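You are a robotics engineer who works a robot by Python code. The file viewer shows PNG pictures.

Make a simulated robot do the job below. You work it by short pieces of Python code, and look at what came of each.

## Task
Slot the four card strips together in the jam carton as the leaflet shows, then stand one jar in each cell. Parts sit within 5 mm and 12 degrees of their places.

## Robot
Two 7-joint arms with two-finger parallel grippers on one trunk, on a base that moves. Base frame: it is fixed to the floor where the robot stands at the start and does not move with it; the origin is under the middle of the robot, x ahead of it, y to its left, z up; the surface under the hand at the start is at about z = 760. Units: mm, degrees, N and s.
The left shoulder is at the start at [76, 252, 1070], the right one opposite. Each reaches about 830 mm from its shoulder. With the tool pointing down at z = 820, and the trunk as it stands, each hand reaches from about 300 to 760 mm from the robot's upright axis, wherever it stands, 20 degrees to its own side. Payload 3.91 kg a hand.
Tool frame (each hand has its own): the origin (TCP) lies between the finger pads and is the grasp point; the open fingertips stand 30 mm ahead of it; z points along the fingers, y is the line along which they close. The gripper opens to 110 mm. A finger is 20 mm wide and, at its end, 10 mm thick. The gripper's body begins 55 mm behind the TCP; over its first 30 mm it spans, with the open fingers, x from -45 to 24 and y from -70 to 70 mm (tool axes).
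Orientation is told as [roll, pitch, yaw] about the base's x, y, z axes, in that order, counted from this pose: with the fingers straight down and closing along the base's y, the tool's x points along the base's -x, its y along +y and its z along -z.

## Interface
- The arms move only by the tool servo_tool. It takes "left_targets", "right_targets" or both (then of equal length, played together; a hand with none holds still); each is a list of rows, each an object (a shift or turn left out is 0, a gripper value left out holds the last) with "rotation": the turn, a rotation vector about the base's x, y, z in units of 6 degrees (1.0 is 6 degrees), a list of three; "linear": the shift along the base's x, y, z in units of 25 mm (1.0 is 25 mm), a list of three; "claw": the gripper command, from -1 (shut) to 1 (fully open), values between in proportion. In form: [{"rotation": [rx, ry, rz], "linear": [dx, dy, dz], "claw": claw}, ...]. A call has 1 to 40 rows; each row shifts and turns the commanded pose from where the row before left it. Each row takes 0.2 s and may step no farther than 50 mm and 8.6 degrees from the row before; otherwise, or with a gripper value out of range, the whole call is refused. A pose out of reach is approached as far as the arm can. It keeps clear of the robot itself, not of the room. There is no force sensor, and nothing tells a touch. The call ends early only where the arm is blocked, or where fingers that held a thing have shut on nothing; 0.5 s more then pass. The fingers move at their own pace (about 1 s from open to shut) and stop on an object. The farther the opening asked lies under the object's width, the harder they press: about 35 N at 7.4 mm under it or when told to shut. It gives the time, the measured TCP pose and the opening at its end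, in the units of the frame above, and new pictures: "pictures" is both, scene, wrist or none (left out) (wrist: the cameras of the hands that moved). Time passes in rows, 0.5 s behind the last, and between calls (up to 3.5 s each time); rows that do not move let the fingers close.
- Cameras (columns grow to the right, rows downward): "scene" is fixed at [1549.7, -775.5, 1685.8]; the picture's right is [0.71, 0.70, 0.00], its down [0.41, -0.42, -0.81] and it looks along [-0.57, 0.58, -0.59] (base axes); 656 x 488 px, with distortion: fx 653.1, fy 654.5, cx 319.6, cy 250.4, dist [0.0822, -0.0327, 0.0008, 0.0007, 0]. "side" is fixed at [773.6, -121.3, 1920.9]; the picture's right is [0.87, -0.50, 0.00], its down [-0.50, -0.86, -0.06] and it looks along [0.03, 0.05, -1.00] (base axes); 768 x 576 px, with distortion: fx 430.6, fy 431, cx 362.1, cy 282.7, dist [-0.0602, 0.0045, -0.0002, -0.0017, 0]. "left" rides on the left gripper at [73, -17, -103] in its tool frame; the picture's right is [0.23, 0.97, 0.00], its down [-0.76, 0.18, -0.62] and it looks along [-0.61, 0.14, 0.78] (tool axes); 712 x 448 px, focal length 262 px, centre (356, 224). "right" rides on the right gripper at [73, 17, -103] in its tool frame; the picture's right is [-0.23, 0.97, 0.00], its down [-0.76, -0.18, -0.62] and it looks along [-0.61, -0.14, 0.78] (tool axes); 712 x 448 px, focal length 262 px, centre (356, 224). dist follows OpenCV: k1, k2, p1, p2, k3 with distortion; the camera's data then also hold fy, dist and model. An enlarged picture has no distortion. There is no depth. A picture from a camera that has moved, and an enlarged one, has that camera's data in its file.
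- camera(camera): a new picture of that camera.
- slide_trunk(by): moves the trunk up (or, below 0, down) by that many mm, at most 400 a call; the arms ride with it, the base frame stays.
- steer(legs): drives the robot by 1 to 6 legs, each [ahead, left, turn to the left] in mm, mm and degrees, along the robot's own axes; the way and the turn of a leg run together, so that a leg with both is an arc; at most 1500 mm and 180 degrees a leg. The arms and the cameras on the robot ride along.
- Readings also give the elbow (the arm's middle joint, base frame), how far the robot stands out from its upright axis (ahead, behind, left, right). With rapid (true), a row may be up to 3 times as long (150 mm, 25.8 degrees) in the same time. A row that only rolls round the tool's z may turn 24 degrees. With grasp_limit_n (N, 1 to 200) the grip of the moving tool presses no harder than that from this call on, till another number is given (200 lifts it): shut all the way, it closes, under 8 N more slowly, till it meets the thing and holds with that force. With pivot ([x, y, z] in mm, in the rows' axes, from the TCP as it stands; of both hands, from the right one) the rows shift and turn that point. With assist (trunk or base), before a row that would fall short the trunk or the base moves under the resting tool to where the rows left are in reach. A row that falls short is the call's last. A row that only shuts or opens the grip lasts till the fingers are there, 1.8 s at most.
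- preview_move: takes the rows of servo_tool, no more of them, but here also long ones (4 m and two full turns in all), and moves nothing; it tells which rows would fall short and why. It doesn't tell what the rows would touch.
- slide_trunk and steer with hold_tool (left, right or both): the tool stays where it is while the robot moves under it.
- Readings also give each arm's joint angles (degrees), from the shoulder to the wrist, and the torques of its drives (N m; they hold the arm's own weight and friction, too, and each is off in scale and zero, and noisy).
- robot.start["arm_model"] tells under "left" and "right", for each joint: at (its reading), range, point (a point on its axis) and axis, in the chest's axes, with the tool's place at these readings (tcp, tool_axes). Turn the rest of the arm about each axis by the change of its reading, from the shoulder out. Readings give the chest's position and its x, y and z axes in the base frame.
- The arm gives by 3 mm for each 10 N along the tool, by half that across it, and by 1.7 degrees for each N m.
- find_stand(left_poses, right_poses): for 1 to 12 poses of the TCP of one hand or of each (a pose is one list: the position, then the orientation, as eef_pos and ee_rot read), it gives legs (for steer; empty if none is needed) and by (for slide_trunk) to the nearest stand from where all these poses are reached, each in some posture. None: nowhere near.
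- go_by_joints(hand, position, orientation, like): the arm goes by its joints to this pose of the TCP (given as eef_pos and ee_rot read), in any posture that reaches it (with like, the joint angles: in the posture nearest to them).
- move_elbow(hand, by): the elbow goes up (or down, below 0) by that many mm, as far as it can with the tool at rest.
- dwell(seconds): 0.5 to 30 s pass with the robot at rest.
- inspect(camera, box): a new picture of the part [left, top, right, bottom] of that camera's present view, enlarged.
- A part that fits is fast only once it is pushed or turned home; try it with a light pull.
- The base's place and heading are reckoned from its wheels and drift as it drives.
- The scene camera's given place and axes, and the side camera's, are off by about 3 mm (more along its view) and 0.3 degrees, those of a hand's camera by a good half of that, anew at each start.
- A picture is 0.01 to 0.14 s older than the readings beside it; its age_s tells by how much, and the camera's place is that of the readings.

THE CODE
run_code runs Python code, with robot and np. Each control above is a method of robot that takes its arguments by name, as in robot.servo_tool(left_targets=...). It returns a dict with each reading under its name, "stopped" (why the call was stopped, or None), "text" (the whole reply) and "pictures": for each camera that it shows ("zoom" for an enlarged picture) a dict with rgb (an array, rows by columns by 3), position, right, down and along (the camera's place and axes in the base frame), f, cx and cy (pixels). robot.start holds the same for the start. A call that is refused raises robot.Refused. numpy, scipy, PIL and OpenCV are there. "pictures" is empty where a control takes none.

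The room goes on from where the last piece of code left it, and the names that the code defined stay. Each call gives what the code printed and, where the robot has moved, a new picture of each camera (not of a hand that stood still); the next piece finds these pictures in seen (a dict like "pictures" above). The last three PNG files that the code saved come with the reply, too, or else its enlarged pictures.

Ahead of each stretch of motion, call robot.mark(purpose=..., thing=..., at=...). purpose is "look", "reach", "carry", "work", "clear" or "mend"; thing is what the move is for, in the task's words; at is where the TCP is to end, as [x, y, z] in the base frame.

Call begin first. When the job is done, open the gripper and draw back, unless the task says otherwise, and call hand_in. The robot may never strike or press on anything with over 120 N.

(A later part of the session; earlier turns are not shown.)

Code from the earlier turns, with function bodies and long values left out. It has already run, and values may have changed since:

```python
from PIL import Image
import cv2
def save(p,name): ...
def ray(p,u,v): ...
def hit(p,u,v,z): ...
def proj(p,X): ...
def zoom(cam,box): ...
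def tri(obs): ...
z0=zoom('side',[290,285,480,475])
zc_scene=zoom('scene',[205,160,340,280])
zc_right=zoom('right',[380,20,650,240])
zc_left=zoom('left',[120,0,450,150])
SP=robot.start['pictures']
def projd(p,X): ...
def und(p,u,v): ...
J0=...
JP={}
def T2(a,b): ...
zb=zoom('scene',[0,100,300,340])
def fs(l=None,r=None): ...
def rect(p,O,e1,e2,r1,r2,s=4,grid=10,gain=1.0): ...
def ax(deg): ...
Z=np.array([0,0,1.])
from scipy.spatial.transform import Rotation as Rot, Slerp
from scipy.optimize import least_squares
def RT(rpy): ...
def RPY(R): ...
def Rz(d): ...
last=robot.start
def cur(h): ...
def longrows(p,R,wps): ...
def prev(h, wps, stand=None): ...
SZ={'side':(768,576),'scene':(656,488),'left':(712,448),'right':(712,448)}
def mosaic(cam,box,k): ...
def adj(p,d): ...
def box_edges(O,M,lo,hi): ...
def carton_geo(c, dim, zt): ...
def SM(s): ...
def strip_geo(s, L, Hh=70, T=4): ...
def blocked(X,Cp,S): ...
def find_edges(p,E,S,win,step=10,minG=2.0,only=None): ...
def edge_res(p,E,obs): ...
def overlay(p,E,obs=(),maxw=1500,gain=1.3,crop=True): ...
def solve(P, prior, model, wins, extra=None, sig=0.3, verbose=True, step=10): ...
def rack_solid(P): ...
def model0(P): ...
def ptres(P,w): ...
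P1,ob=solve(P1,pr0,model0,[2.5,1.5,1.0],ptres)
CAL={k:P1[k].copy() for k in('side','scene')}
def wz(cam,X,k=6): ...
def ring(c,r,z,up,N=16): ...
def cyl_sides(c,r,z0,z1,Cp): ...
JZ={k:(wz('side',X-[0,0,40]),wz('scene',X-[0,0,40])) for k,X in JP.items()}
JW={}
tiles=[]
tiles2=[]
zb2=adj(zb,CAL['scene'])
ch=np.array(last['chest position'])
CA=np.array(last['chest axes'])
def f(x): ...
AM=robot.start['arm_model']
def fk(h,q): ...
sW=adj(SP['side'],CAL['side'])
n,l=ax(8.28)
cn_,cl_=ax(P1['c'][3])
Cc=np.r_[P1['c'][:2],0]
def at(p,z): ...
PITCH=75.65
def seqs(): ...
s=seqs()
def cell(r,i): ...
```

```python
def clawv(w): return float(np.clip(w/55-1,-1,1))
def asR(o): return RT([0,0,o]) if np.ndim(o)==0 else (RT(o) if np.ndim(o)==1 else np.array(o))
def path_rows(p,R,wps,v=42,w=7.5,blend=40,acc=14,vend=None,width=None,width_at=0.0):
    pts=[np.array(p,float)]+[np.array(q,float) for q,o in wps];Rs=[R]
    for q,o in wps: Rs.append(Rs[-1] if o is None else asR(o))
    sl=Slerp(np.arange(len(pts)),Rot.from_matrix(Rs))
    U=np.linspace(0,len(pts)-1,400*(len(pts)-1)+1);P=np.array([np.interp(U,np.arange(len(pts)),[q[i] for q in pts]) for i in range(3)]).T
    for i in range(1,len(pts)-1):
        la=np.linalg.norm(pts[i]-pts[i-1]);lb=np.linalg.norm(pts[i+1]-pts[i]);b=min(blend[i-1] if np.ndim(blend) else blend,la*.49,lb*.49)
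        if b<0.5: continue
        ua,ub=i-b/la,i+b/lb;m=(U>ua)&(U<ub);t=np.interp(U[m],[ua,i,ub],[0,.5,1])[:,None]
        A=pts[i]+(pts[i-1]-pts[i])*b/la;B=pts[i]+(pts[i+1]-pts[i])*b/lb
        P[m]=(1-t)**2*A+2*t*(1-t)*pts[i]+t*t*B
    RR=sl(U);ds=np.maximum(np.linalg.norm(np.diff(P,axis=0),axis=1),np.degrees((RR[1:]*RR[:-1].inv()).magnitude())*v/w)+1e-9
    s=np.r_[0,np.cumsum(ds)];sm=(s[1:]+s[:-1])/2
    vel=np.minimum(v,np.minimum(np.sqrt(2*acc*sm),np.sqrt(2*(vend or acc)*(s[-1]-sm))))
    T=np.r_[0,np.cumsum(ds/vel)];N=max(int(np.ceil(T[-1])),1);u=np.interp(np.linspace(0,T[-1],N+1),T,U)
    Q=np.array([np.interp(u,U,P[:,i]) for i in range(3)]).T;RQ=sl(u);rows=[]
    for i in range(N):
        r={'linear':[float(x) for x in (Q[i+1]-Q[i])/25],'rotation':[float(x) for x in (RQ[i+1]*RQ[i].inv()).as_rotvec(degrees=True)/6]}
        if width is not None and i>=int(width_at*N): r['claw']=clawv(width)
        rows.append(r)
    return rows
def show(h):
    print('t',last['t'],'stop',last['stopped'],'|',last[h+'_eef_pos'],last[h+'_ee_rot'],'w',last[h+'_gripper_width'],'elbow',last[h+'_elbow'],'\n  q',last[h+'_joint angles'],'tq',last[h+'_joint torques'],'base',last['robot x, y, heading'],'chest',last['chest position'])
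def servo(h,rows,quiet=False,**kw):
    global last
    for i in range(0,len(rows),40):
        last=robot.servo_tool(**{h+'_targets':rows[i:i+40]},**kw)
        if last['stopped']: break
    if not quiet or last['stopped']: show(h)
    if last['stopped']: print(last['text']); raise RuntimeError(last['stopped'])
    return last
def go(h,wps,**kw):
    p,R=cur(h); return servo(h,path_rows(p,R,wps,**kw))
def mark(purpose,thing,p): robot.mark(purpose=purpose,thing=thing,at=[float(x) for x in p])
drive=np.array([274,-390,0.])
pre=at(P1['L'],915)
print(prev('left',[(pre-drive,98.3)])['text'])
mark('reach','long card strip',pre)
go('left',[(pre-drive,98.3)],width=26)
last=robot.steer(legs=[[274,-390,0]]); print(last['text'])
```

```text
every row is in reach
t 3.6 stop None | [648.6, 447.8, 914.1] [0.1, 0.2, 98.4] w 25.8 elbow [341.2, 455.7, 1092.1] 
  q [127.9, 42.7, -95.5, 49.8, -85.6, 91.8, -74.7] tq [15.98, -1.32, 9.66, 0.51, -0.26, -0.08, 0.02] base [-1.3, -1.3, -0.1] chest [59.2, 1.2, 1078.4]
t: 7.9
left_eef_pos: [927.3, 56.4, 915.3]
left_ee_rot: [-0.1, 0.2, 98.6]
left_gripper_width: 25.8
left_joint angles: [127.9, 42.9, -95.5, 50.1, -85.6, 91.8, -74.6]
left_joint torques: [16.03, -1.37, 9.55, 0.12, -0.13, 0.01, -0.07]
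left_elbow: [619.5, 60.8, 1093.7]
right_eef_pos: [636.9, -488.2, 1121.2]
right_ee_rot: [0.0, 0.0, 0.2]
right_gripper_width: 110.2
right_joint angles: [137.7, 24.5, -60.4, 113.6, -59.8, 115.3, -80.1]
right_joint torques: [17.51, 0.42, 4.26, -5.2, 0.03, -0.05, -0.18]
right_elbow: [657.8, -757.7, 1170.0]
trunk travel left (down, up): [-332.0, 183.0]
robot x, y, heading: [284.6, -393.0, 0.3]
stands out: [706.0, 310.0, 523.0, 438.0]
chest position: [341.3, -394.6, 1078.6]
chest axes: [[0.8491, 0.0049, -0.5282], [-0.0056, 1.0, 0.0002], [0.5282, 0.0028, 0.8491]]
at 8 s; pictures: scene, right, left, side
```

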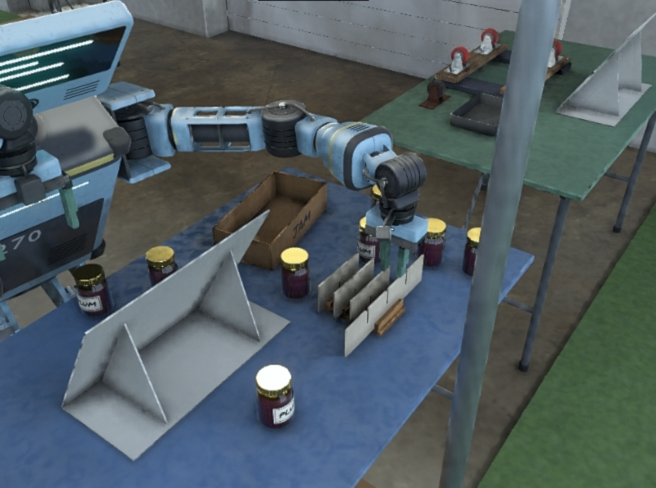

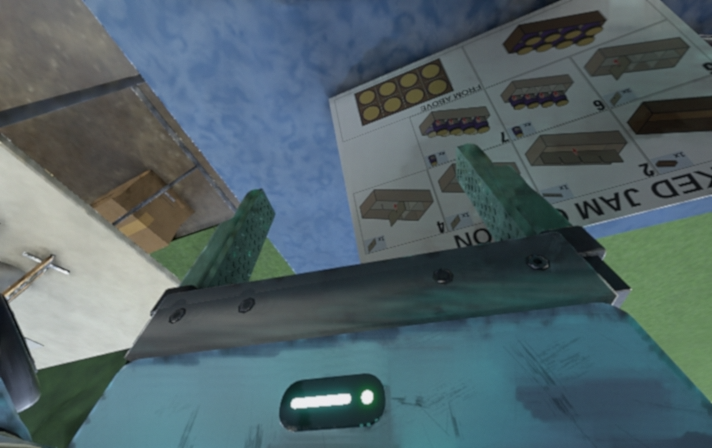

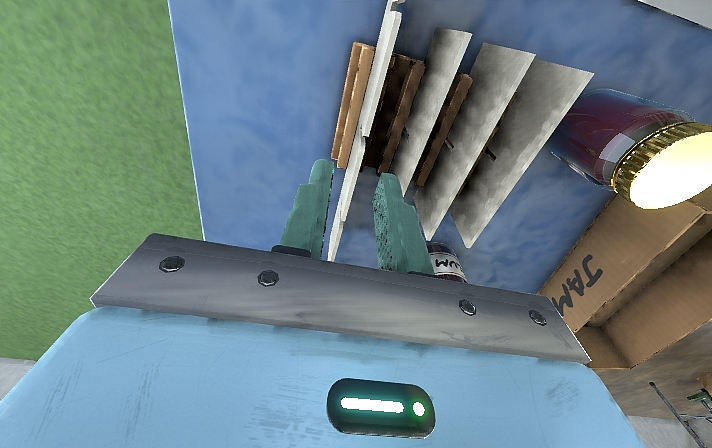

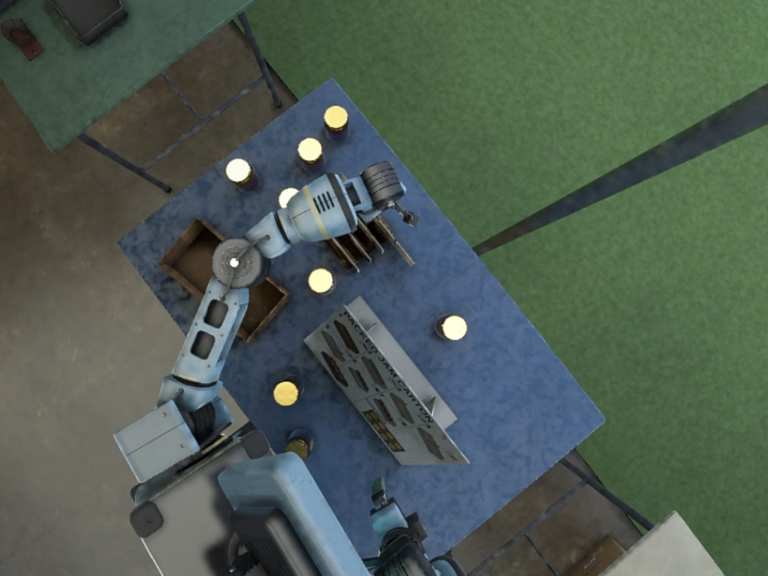

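```python
W={k:np.array(v) for k,v in P1.items()}
def world_geo(W,keys=('L','s1','s2','s3')):
    E,S=carton_geo(W['c'],W['cd'],W['zt'][0])
    for k in keys:
        e,s=strip_geo(W[k],W['sd'][0 if k=='L' else 1],W['sd'][2],W['sd'][3]);E+=e;S+=s
    S.append(rack_solid(P1)); return E,S
def hand_solids(p,R,w):
    S=[(p,R,[-47,-74,-90],[28,74,-52]),(p,R,[-50,-55,-250],[35,55,-90])]
    for s in(-1,1):
        a,b=sorted([s*(w/2-1),s*(w/2+16)]);S.append((p,R,[-12,a,-55],[12,b,32]))
    return S
def tool_from_cam(pic0,pic,p,R):
    A0=np.array([pic0[k] for k in('right','down','along')]).T;A=np.array([pic[k] for k in('right','down','along')]).T
    M=A@np.linalg.inv(A0);return pic['position']+M@(p-pic0['position']),M@R
H1=mosaic('left',[280,0,712,360],3); H1pose=cur('left')
def mh(P):
    E,S=world_geo(W);pic=adj(H1,P['h']);return [(pic,E,S+hand_solids(*tool_from_cam(H1,pic,*H1pose),26))]
pl=seen['left']
def ex(P,w):
    q=adj(pl,P['h']);r=[]
    for k,sg,uv in(('s1',-1,(593,74)),('s2',-1,(535,54)),('s3',-1,(470,33)),('s1',1,(468,248)),('s2',1,(428,241))):
        r+=list(proj(q,W[k][:3]+sg*73.8*l)-uv)
    return np.array(r)/(2 if w else 1)
Q,o=solve({'h':np.zeros(6)},{'h':(np.zeros(6),np.array([15,15,5,.4,.4,1]))},mh,[0,2,1,.7],ex)
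H1d=Q['h'];print('tool in world (nominal mount)',tool_from_cam(H1,adj(H1,H1d),*H1pose)[0],RPY(tool_from_cam(H1,adj(H1,H1d),*H1pose)[1]))
print('cam in tool',H1pose[1].T@(H1['position']-H1pose[0]))
Image.fromarray(overlay(*mh(Q)[0][:2],o[0],gain=1,crop=False)).save('a.png')
F1=wz('scene',H1pose[0]+[0,0,10]);F1s=wz('side',H1pose[0]);Image.fromarray(cv2.resize(F1['rgb'],None,fx=2,fy=2,interpolation=cv2.INTER_CUBIC)).save('b.png')
F1h=zoom('left',[265,150,445,280]);Image.fromarray(cv2.resize(F1h['rgb'],None,fx=2,fy=2,interpolation=cv2.INTER_CUBIC)).save('c.png')
```

```text
h [-3.2   7.43  0.31  0.22 -0.05  0.21] +- [0.08 0.3  0.18 0.07 0.03 0.04]
left 120 med 0.04 out 1; 
tool in world (nominal mount) [923.9  64.1 915.9] [-0.2 -0.  98.8]
cam in tool [  72.2  -17.1 -102. ]
at 8 s; pictures: a.png, b.png, c.png
```

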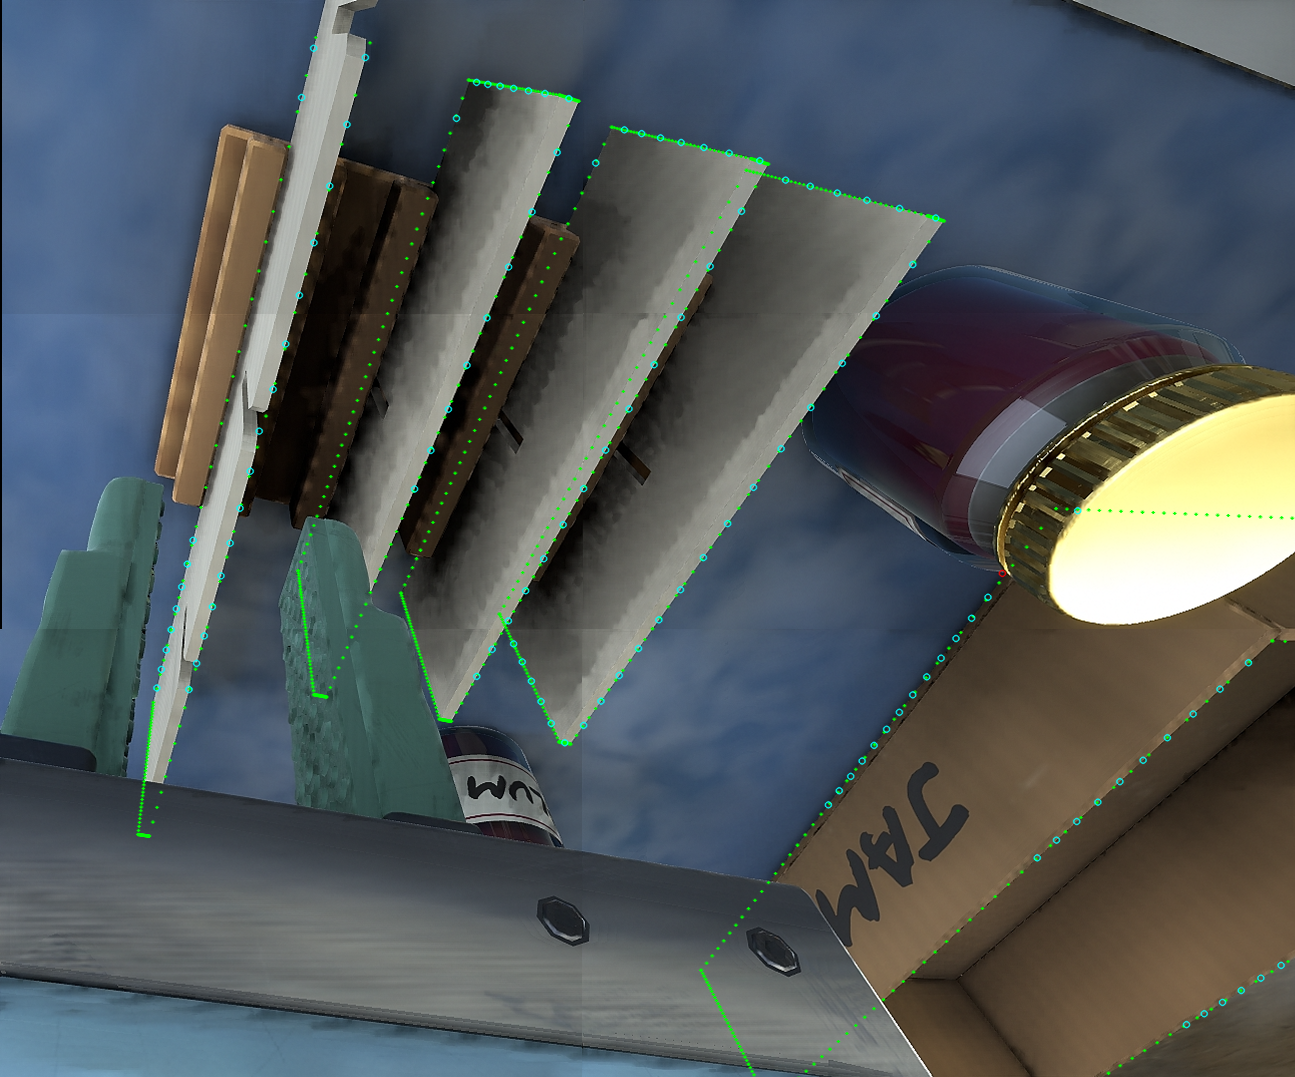

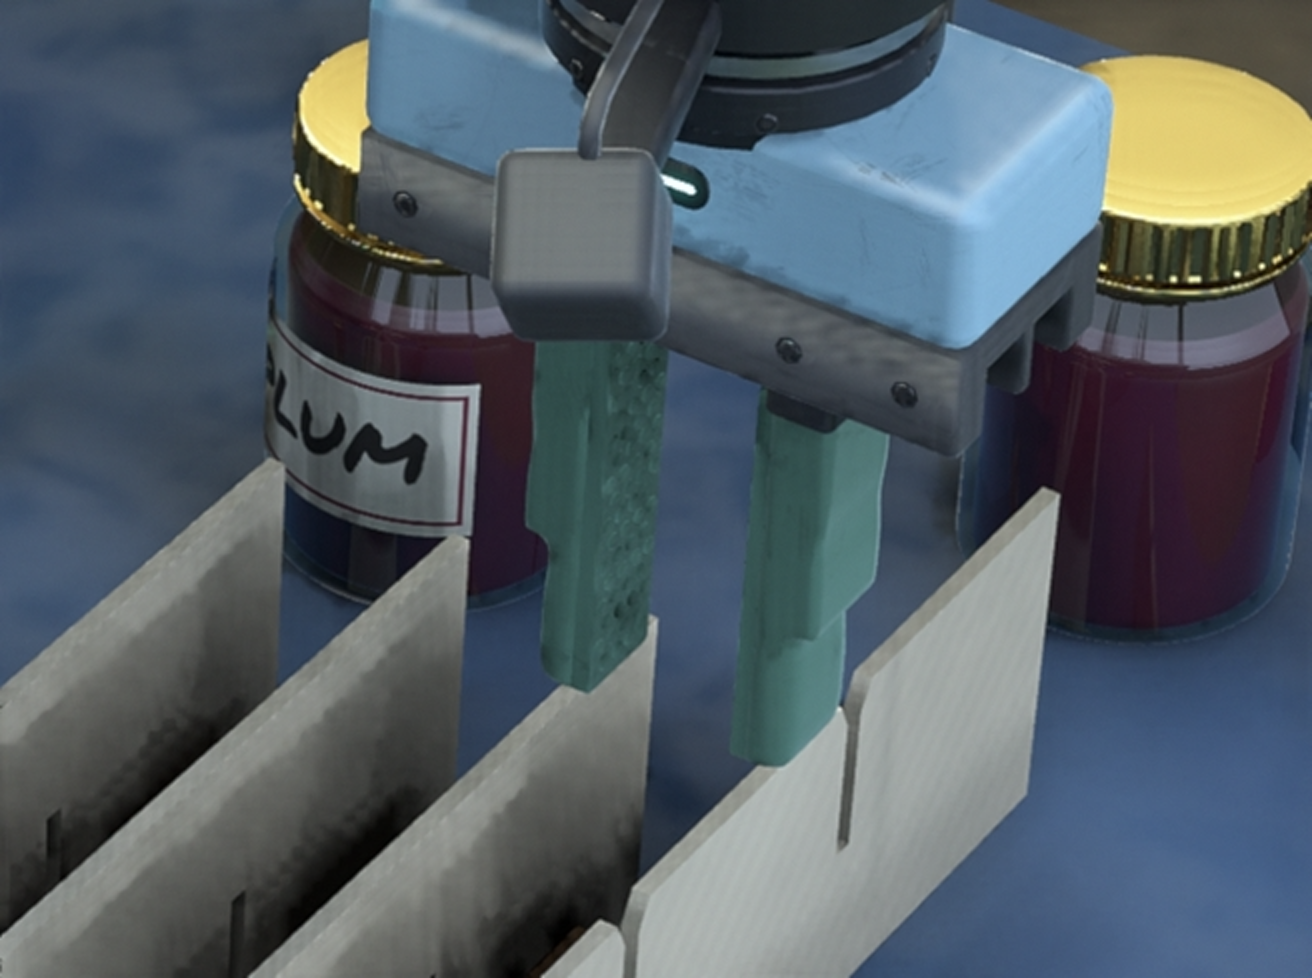

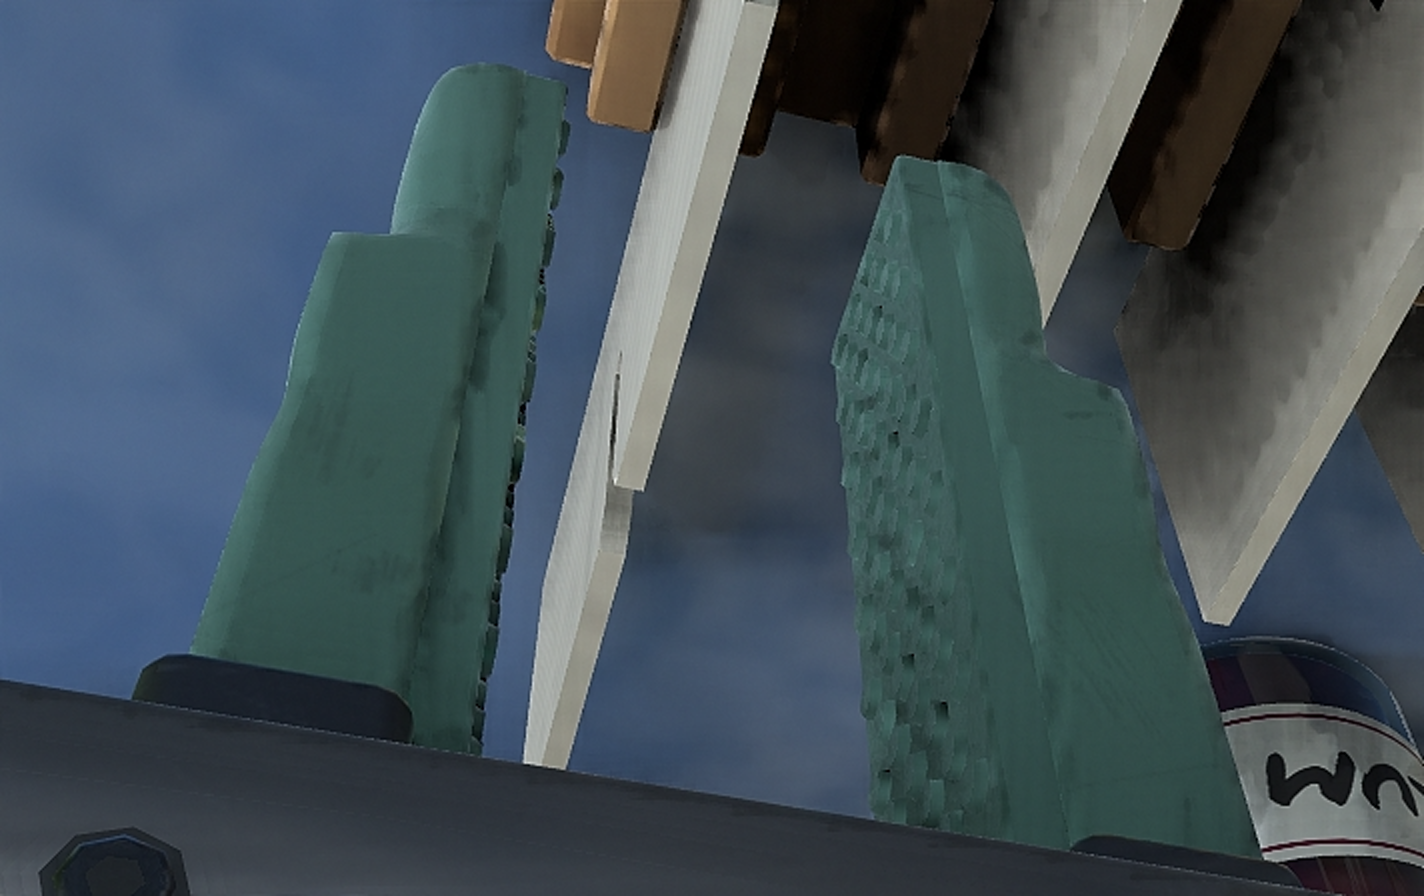

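```python
np.set_printoptions(precision=2,suppress=True,linewidth=150)
Fh=adj(F1h,H1d)
tips=[tri([(Fh,a[0]/2-.25,a[1]/2-.25),(F1,b[0]/2-.25,b[1]/2-.25)]) for a,b in[((568,82),(730,754)),((898,155),(586,693)),((833,352),(647,638))]]
pw,Rw=tool_from_cam(H1,adj(H1,H1d),*H1pose)
for X,r in tips: print(X,np.round(r,2),Rw.T@(X-pw))
for pic,pose in((SP['left'],(np.array(robot.start['left_eef_pos']),RT(robot.start['left_ee_rot']))),(H1,H1pose),(seen['left'],H1pose),(SP['right'],(np.array(robot.start['right_eef_pos']),RT(robot.start['right_ee_rot']))),(seen['right'],cur('right'))):
    with np.printoptions(precision=4): print(pose[1].T@(pic['position']-pose[0]),pose[1].T@pic['along'],pose[1].T@pic['right'])
o=robot.camera(camera='left');print(o['text'])
```

```text
[939.21  59.14 883.6 ] [0.14 0.14] [  7.27 -14.23  32.3 ]
[912.1   54.56 884.41] [0.03 0.03] [ 7.65 13.26 31.4 ]
[908.69  74.85 883.17] [0.04 0.04] [-12.93  13.52  32.64]
[  72.3198  -16.4    -103.3264] [-0.6054  0.1405  0.7834] [ 0.2254  0.9742 -0.0004]
[  72.1987  -17.1257 -102.0189] [-0.6088  0.1442  0.78  ] [ 0.2289  0.9734 -0.0014]
[  72.1987  -17.1257 -102.0189] [-0.6088  0.1442  0.78  ] [ 0.2289  0.9734 -0.0014]
[  74.3523   18.9506 -103.497 ] [-0.6064 -0.1405  0.7827] [-0.2241  0.9745  0.0012]
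[  74.5343   18.9603 -105.4   ] [-0.6086 -0.141   0.7809] [-0.2247  0.9744  0.0007]
taken
at 8 s; pictures: none, as the robot has not moved
```

```python
def camR(p):
    A=np.array([p[k] for k in('right','down','along')]).T;u,_,vt=np.linalg.svd(A);return u@vt
def mountR(s):
    a=np.array([-0.607,0.141*s,0.782]);a/=np.linalg.norm(a);r=np.array([a[1],-a[0],0]);r/=np.linalg.norm(r);return np.array([r,np.cross(a,r),a]).T
MR={'left':mountR(1),'right':mountR(-1)}
Hw=adj(H1,H1d);tcpw=pw+Rw@[-2.7,-0.45,2.1]
MT={'left':camR(Hw).T@(tcpw-Hw['position']),'right':MR['right'].T@-np.array([73,17,-103.])}
def tool_of(pic,h): A=camR(pic);return pic['position']+A@MT[h],A@MR[h].T
TW={'left':tool_of(Hw,'left')}
print(TW['left'][0],RPY(TW['left'][1]),MR['left']@-MT['left'])
LOG=[(dict(H1,rgb=None),H1d,H1pose)]
HD={'left':H1d.copy()}
def gow(h,wps,**kw):
    p,R=TW[h];rows=path_rows(p,R,wps,**kw)
    try: servo(h,rows)
    finally:
        pic=robot.camera(camera=h)['pictures'][h];TW[h]=tool_of(adj(pic,HD[h]),h)
    print('  world',TW[h][0],RPY(TW[h][1]),'err',TW[h][0]-wps[-1][0])
def grip(h,w,**kw):
    servo(h,[{'claw':clawv(w)}],**kw)
    pic=robot.camera(camera=h)['pictures'][h];TW[h]=tool_of(adj(pic,HD[h]),h);print('  world',TW[h][0],RPY(TW[h][1]))
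g=at(W['L'][:3]-20*l,836)
mark('reach','long card strip',g)
gow('left',[(g+[0,0,45],98.28),(g,98.28)],v=30,blend=15,vend=8)
```

```text
[923.97  66.86 913.75] [-0.07 -0.17 98.97] [  74.65  -16.26 -104.36]
t 9.4 stop None | [927.4, 29.4, 837.0] [0.1, 0.1, 98.3] w 25.8 elbow [622.2, 60.0, 1059.2] 
  q [120.3, 42.4, -95.7, 54.4, -86.9, 83.9, -70.2] tq [15.95, -0.78, 10.04, 0.46, -0.12, -0.09, -0.08] base [284.7, -393.1, 0.3] chest [341.3, -394.4, 1078.6]
  world [924.12  37.5  835.33] [ 0.05 -0.2  98.52] err [ 0.86 -1.37 -0.67]
at 9 s; pictures: scene, left, side
```

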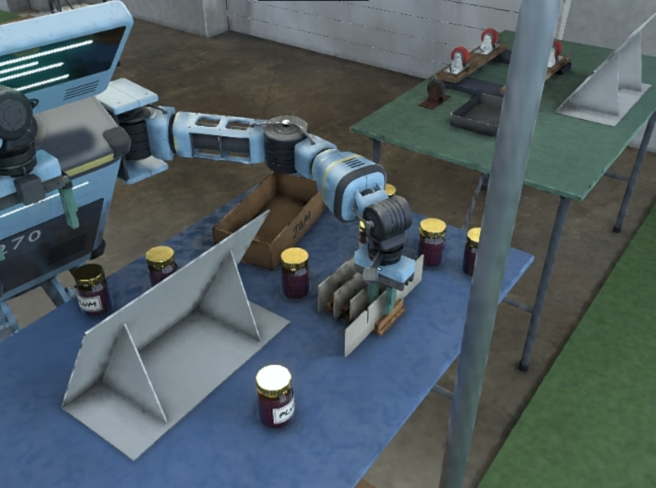

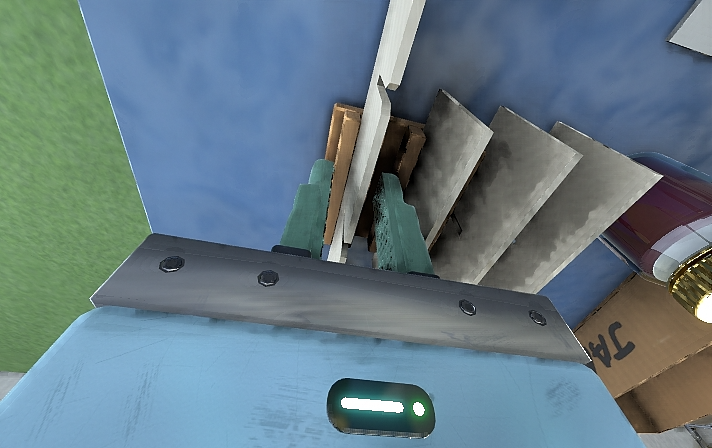

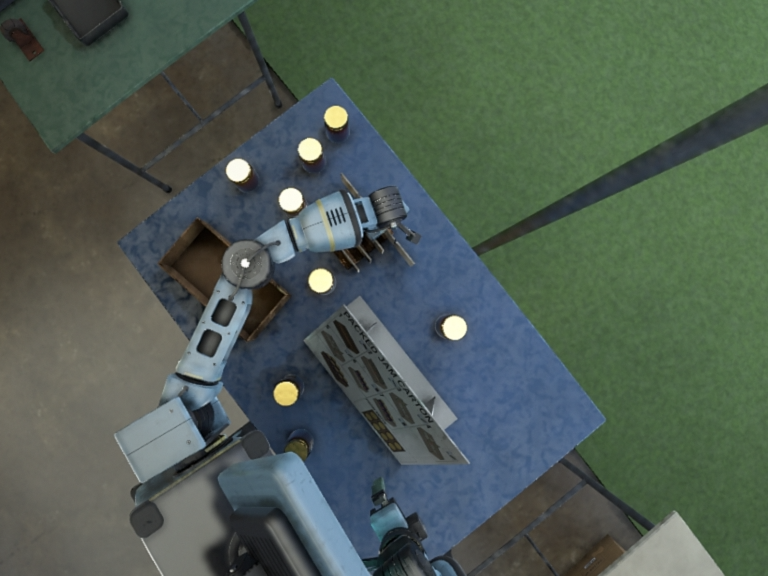

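```python
def handfit(h='left',keys=('L','s1','s2','s3'),box=(0,0,712,340),k=2.5,wins=(3,2,1,.7),sp=3,fn='a.png',xs=()):
    Hp=mosaic(h,list(box),k);w=last[h+'_gripper_width']
    def m(P):
        E,S=world_geo(W,keys);pic=adj(Hp,P['h']);return [(pic,E,S+list(xs)+hand_solids(*tool_of(pic,h),w))]
    Q,o=solve({'h':HD[h]},{'h':(HD[h],np.array([sp,sp,2,.3,.3,.4]))},m,wins,step=8)
    HD[h]=Q['h'];TW[h]=tool_of(adj(Hp,HD[h]),h);LOG.append((dict(Hp,rgb=None),HD[h],cur(h)))
    print('  world',TW[h][0],RPY(TW[h][1]),'minus reading',TW[h][0]-cur(h)[0])
    if fn: Image.fromarray(overlay(*m(Q)[0][:2],o[0],gain=1)).save(fn)
    return adj(Hp,HD[h])
Hp=handfit(box=(330,0,712,340)); print((TW['left'][0]-g)@n,(TW['left'][0]-g)@l)
```

```text
h [-3.61  7.74  0.69  0.24 -0.06  0.21] +- [0.1  0.36 0.18 0.12 0.04 0.08]
left 69 med 0.06 out 0; 
  world [923.73  37.85 835.73] [ 0.03 -0.22 98.52] minus reading [-3.67  8.45 -1.27]
0.3213255212836798 -1.0873401013917081
at 9 s; pictures: a.png
```

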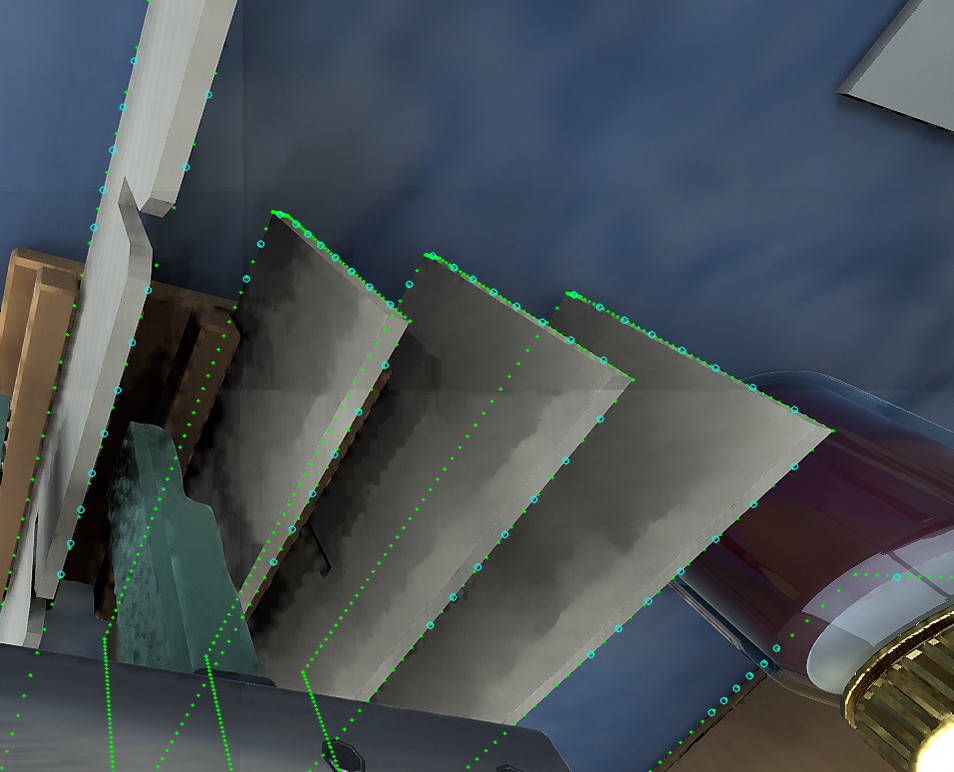

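```python
grip('left',0)
p,R=TW['left']
# strip pose in the tool frame
def hold_of(s,p,R):
    o=R.T@(s[:3]-p);M=R.T@SM(s);return o,M
oL,ML=hold_of(W['L'],p,R);print(oL,ML)
oL[1]=0
def tool_for(top,yaw,o,M):
    R=Rz(yaw)@M.T;return np.array(top,float)-R@o,R
CY=W['c'][3]; RIM=834.3
ph,Rh=tool_for(at(Cc,RIM+70+8),CY,oL,ML)
mark('carry','long card strip',ph-[0,0,80])
gow('left',[(at(p,952),R),(at(ph,952),Rh),(ph,Rh)],v=38,blend=[25,25],acc=10,vend=8)
```

```text
t 9.9 stop None | [927.7, 27.4, 837.8] [0.1, 0.1, 98.3] w 2.6 elbow [620.5, 61.8, 1059.1] 
  q [120.4, 42.4, -95.7, 54.4, -86.9, 84.0, -70.2] tq [16.32, -0.08, 10.59, 0.19, -0.06, -0.04, -0.11] base [284.7, -393.1, 0.3] chest [341.3, -394.5, 1078.6]
  world [923.27  39.42 837.9 ] [ 0.01 -0.13 98.46]
[-19.47   0.03  -2.44] [[ 0. -1. -0.]
 [-1. -0.  0.]
 [-0.  0. -1.]]
t 14.0 stop None | [508.6, 96.3, 909.2] [0.0, 0.0, 109.4] w 2.8 elbow [206.5, 156.0, 1070.8] 
  q [121.6, 121.6, -82.4, 138.5, -84.3, 94.7, -53.8] tq [-0.25, -0.41, 10.63, -0.07, -0.11, -0.01, -0.11] base [284.7, -393.1, 0.3] chest [342.7, -395.0, 1076.8]
  world [506.13 105.73 908.89] [ -0.17  -0.09 109.63] err [-0.19 -0.36 -0.91]
at 14 s; pictures: scene, left, side
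```

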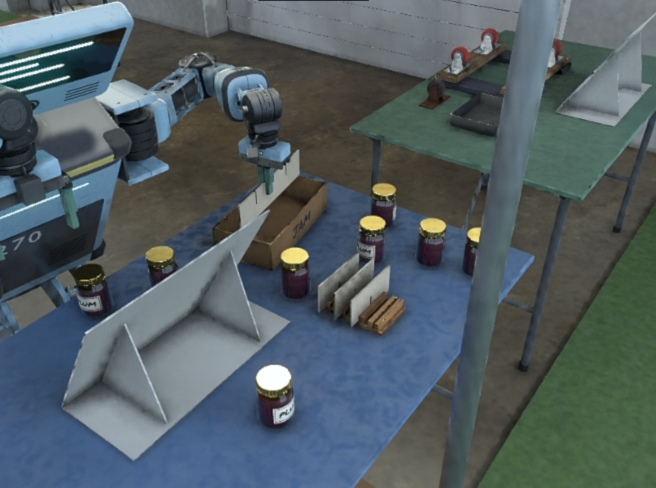

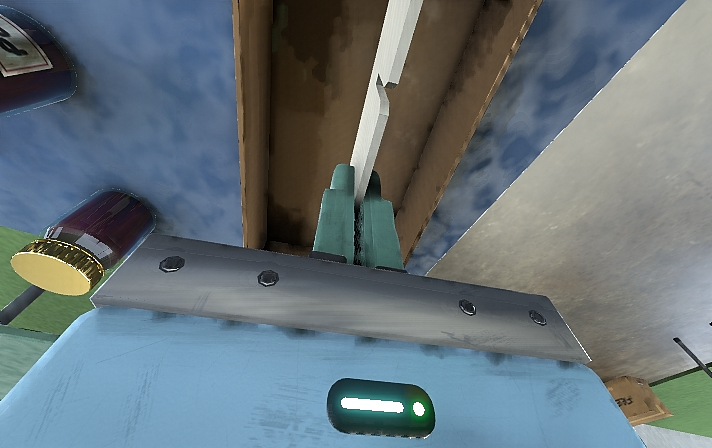

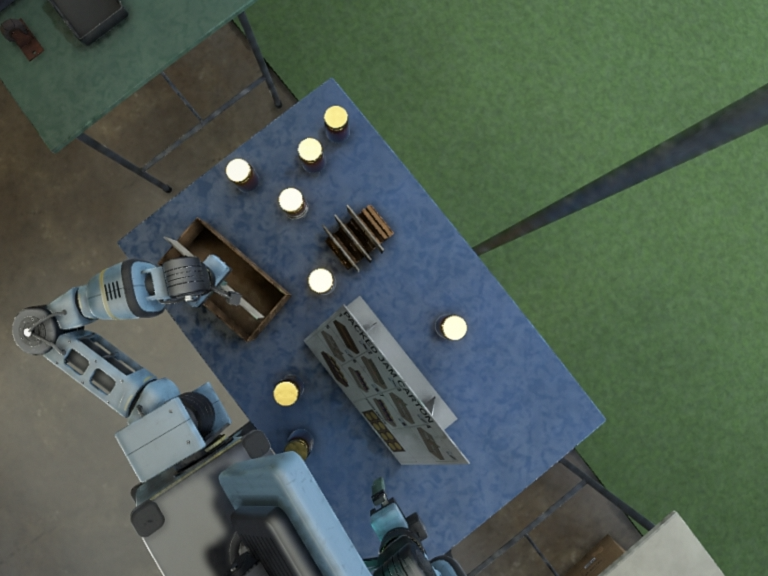

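```python
LEAF=(np.array([744,-94.5,1023.4]),Rz(8.28)@Rot.from_euler('y',29.5,degrees=True).as_matrix(),[-5,-425,-300],[5,4,4])
def snap(h='left',hbox=(150,0,600,300)):
    d={'side':adj(mosaic('side',[150,205,300,345],6),CAL['side']),'scene':adj(mosaic('scene',[205,140,335,275],6),CAL['scene'])}
    if h: d['hand']=mosaic(h,list(hbox),3)
    d['w']=last[(h or 'left')+'_gripper_width'];d['h']=h or 'left';return d
def fitall(D,free,keys,wins=(3,2,1,.7),sp=3,xs=(),save_=True,sc=1.0):
    h=D['h']
    def m(P):
        E,S=world_geo(P,keys);S=S+list(xs)+[LEAF]
        if 'hand' in D:
            pic=adj(D['hand'],P['h']);p,R=tool_of(pic,h)
        else: p,R=TW[h]
        S=S+hand_solids(p,R,D['w']);s=-1 if h=='left' else 1
        S2=S+[(p,R,[35,s*17-20,-170],[100,s*17+20,-88])]
        return [(D['side'],E,S2),(D['scene'],E,S2)]+([(pic,E,S)] if 'hand' in D else [])
    P=dict(W,h=HD[h]);pr={'c':(W['c'],np.array([sc,sc,.05,sc*.4]))}
    if 'hand' in D: pr['h']=(HD[h],np.array([2,2,2,.2,.2,.3]))
    for k in free: pr[k]=(W[k],np.array([sp,sp,sp,1,1,1]))
    Q,o=solve(P,pr,m,wins,step=8,verbose=False)
    for k in ['c']+list(free): W[k]=Q[k]
    if 'hand' in D:
        HD[h]=Q['h'];TW[h]=tool_of(adj(D['hand'],HD[h]),h);LOG.append((dict(D['hand'],rgb=None),HD[h],cur(h)))
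        print('h',HD[h],'\n  world',TW[h][0],RPY(TW[h][1]),'minus reading',TW[h][0]-cur(h)[0])
    print('carton',W['c'])
    for k in free: print(k,'in carton (n,l,z)',Rz(-W['c'][3])@(W[k][:3]-W['c'][:3]),'yaw %.2f tilt %.2f lean %.2f'%(W[k][3]-W['c'][3],W[k][4],W[k][5]))
    for (p,E,S),ob,nm in zip(m(Q),o,'abc'):
        r=edge_res(p,E,ob);print(p['cam'],len(r),'med %.2f out %d;'%(np.median(abs(r)),(abs(r)>.6).sum()),end=' ')
        if save_: Image.fromarray(overlay(p,E,ob,gain=1.2)).save(nm+'.png')
    print()
def set_held(k,o,M,h='left'):
    p,R=TW[h];e=Rot.from_matrix(R@M).as_euler('xyz',degrees=True);W[k]=np.r_[p+R@o,e[2],e[0],e[1]]
set_held('L',oL,ML)
D=snap();fitall(D,['L'],['L'],wins=(4,3,2,1,.7))
print(hold_of(W['L'],*TW['left'])[0],Rot.from_matrix(hold_of(W['L'],*TW['left'])[1]@np.round(ML).T).as_rotvec(degrees=True))
```

```text
h [-4.52  7.36  0.01  0.25  0.16  0.4 ] 
  world [504.6  105.24 908.38] [  0.04  -0.17 109.82] minus reading [-4.    8.94 -0.82]
carton [499.85 124.32 834.02  19.68]
L in carton (n,l,z) [-1.49 -0.27 79.22] yaw -0.10 tilt -0.09 lean 0.18
side 159 med 0.08 out 2; scene 177 med 0.05 out 3; left 58 med 0.06 out 0; 
[-19.31  -0.5   -4.8 ] [-0.14  0.26  0.24]
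at 14 s; pictures: a.png, b.png, c.png
```

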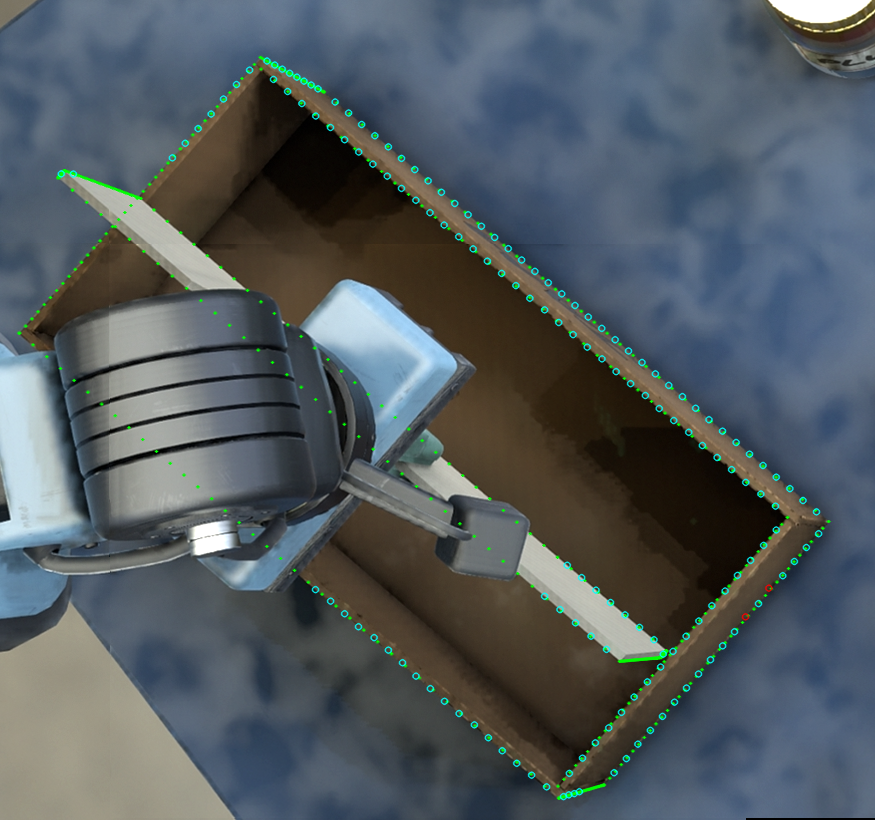

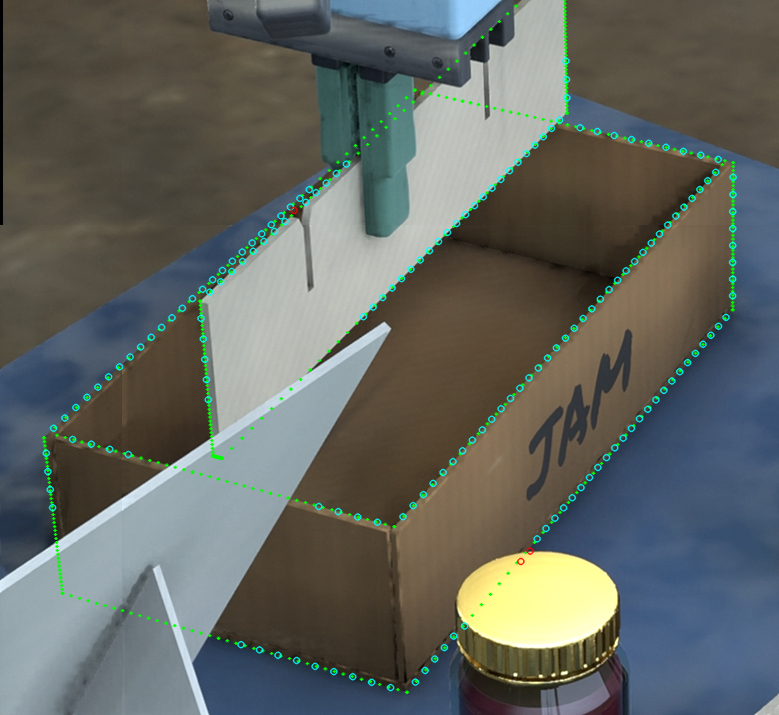

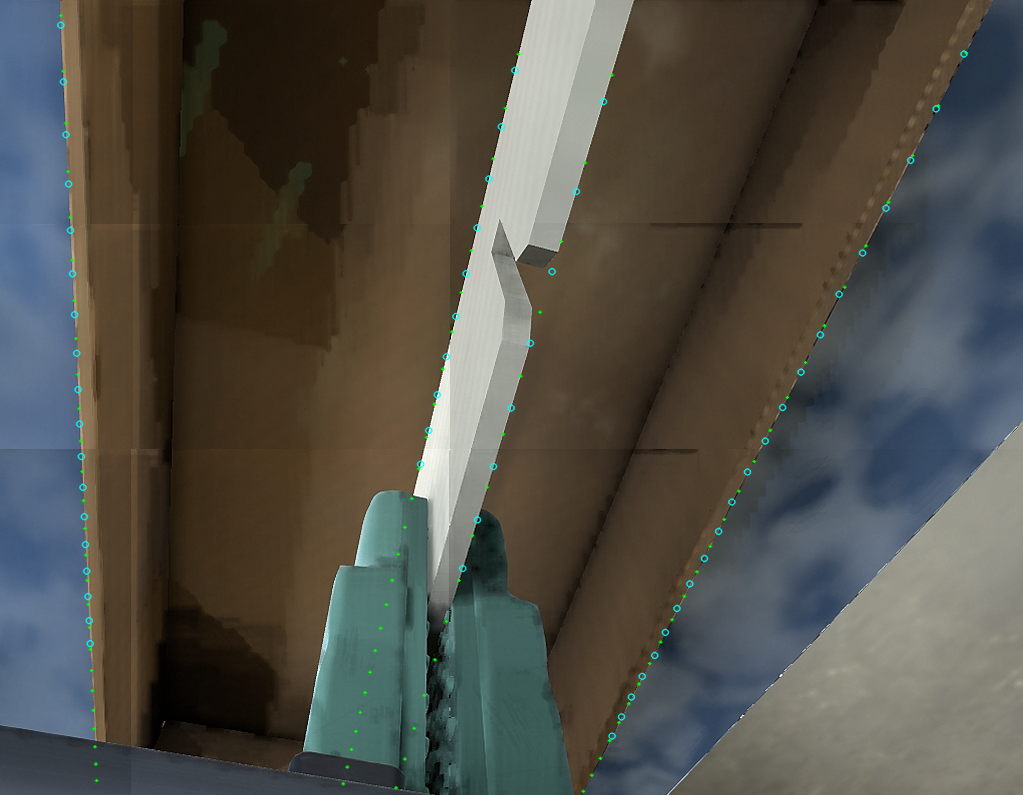

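```python
# floor height from the inner corners
def zat(p,uv,xy):
    d=ray(p,*uv);t=((xy-p['position'][:2])@d[:2])/(d[:2]@d[:2]);return p['position']+t*d
for p,uv,sg in((adj(zc_scene,CAL['scene']),(341,140),(-1,1)),(adj(zc_right,P1['right']),(517,216),(1,1)),(adj(zc_left,P1['left']),(214,253),(1,-1))):
    xy=(Cc+sg[0]*74.7*cn_+sg[1]*150.4*cl_)[:2];print(zat(p,uv,xy),xy)
def cpt(nn,ll,z): return W['c'][:3]+Rz(W['c'][3])@[nn,ll,z]
oL,ML=hold_of(W['L'],*TW['left'])
def wp(nn,ll,z,yaw,o,M): return tool_for(cpt(nn,ll,z),W['c'][3]+yaw,o,M)
gow('left',[wp(0,0,75,0,oL,ML),wp(0,0,63,0,oL,ML)],v=6,acc=3,blend=2)
set_held('L',oL,ML);D=snap();fitall(D,['L'],['L'])
```

```text
[379.06 241.22 761.91] [378.84 240.97]
[519.25 291.37 763.81] [519.56 291.16]
[620.55   7.79 762.07] [620.61   7.84]
t 15.2 stop None | [510.7, 95.5, 893.5] [0.0, 0.1, 109.4] w 2.8 elbow [211.2, 154.8, 1074.9] 
  q [120.4, 121.5, -85.2, 138.4, -86.8, 91.7, -53.9] tq [-0.95, -0.36, 10.06, 0.23, -0.17, -0.11, 0.02] base [284.7, -393.1, 0.3] chest [342.8, -394.9, 1076.8]
  world [505.54 105.56 892.86] [  0.13  -0.21 109.81] err [-0.42 -0.46  0.73]
h [-3.61  7.65 -0.6   0.19  0.07  0.38] 
  world [506.63 105.76 892.11] [  0.07  -0.12 109.78] minus reading [-4.07 10.26 -1.39]
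carton [499.85 124.32 834.02  19.68]
L in carton (n,l,z) [ 0.57 -0.16 63.05] yaw -0.10 tilt -0.14 lean 0.23
side 157 med 0.07 out 2; scene 173 med 0.04 out 4; left 54 med 0.04 out 0;
at 15 s; pictures: scene, left, side, a.png, b.png, c.png
```

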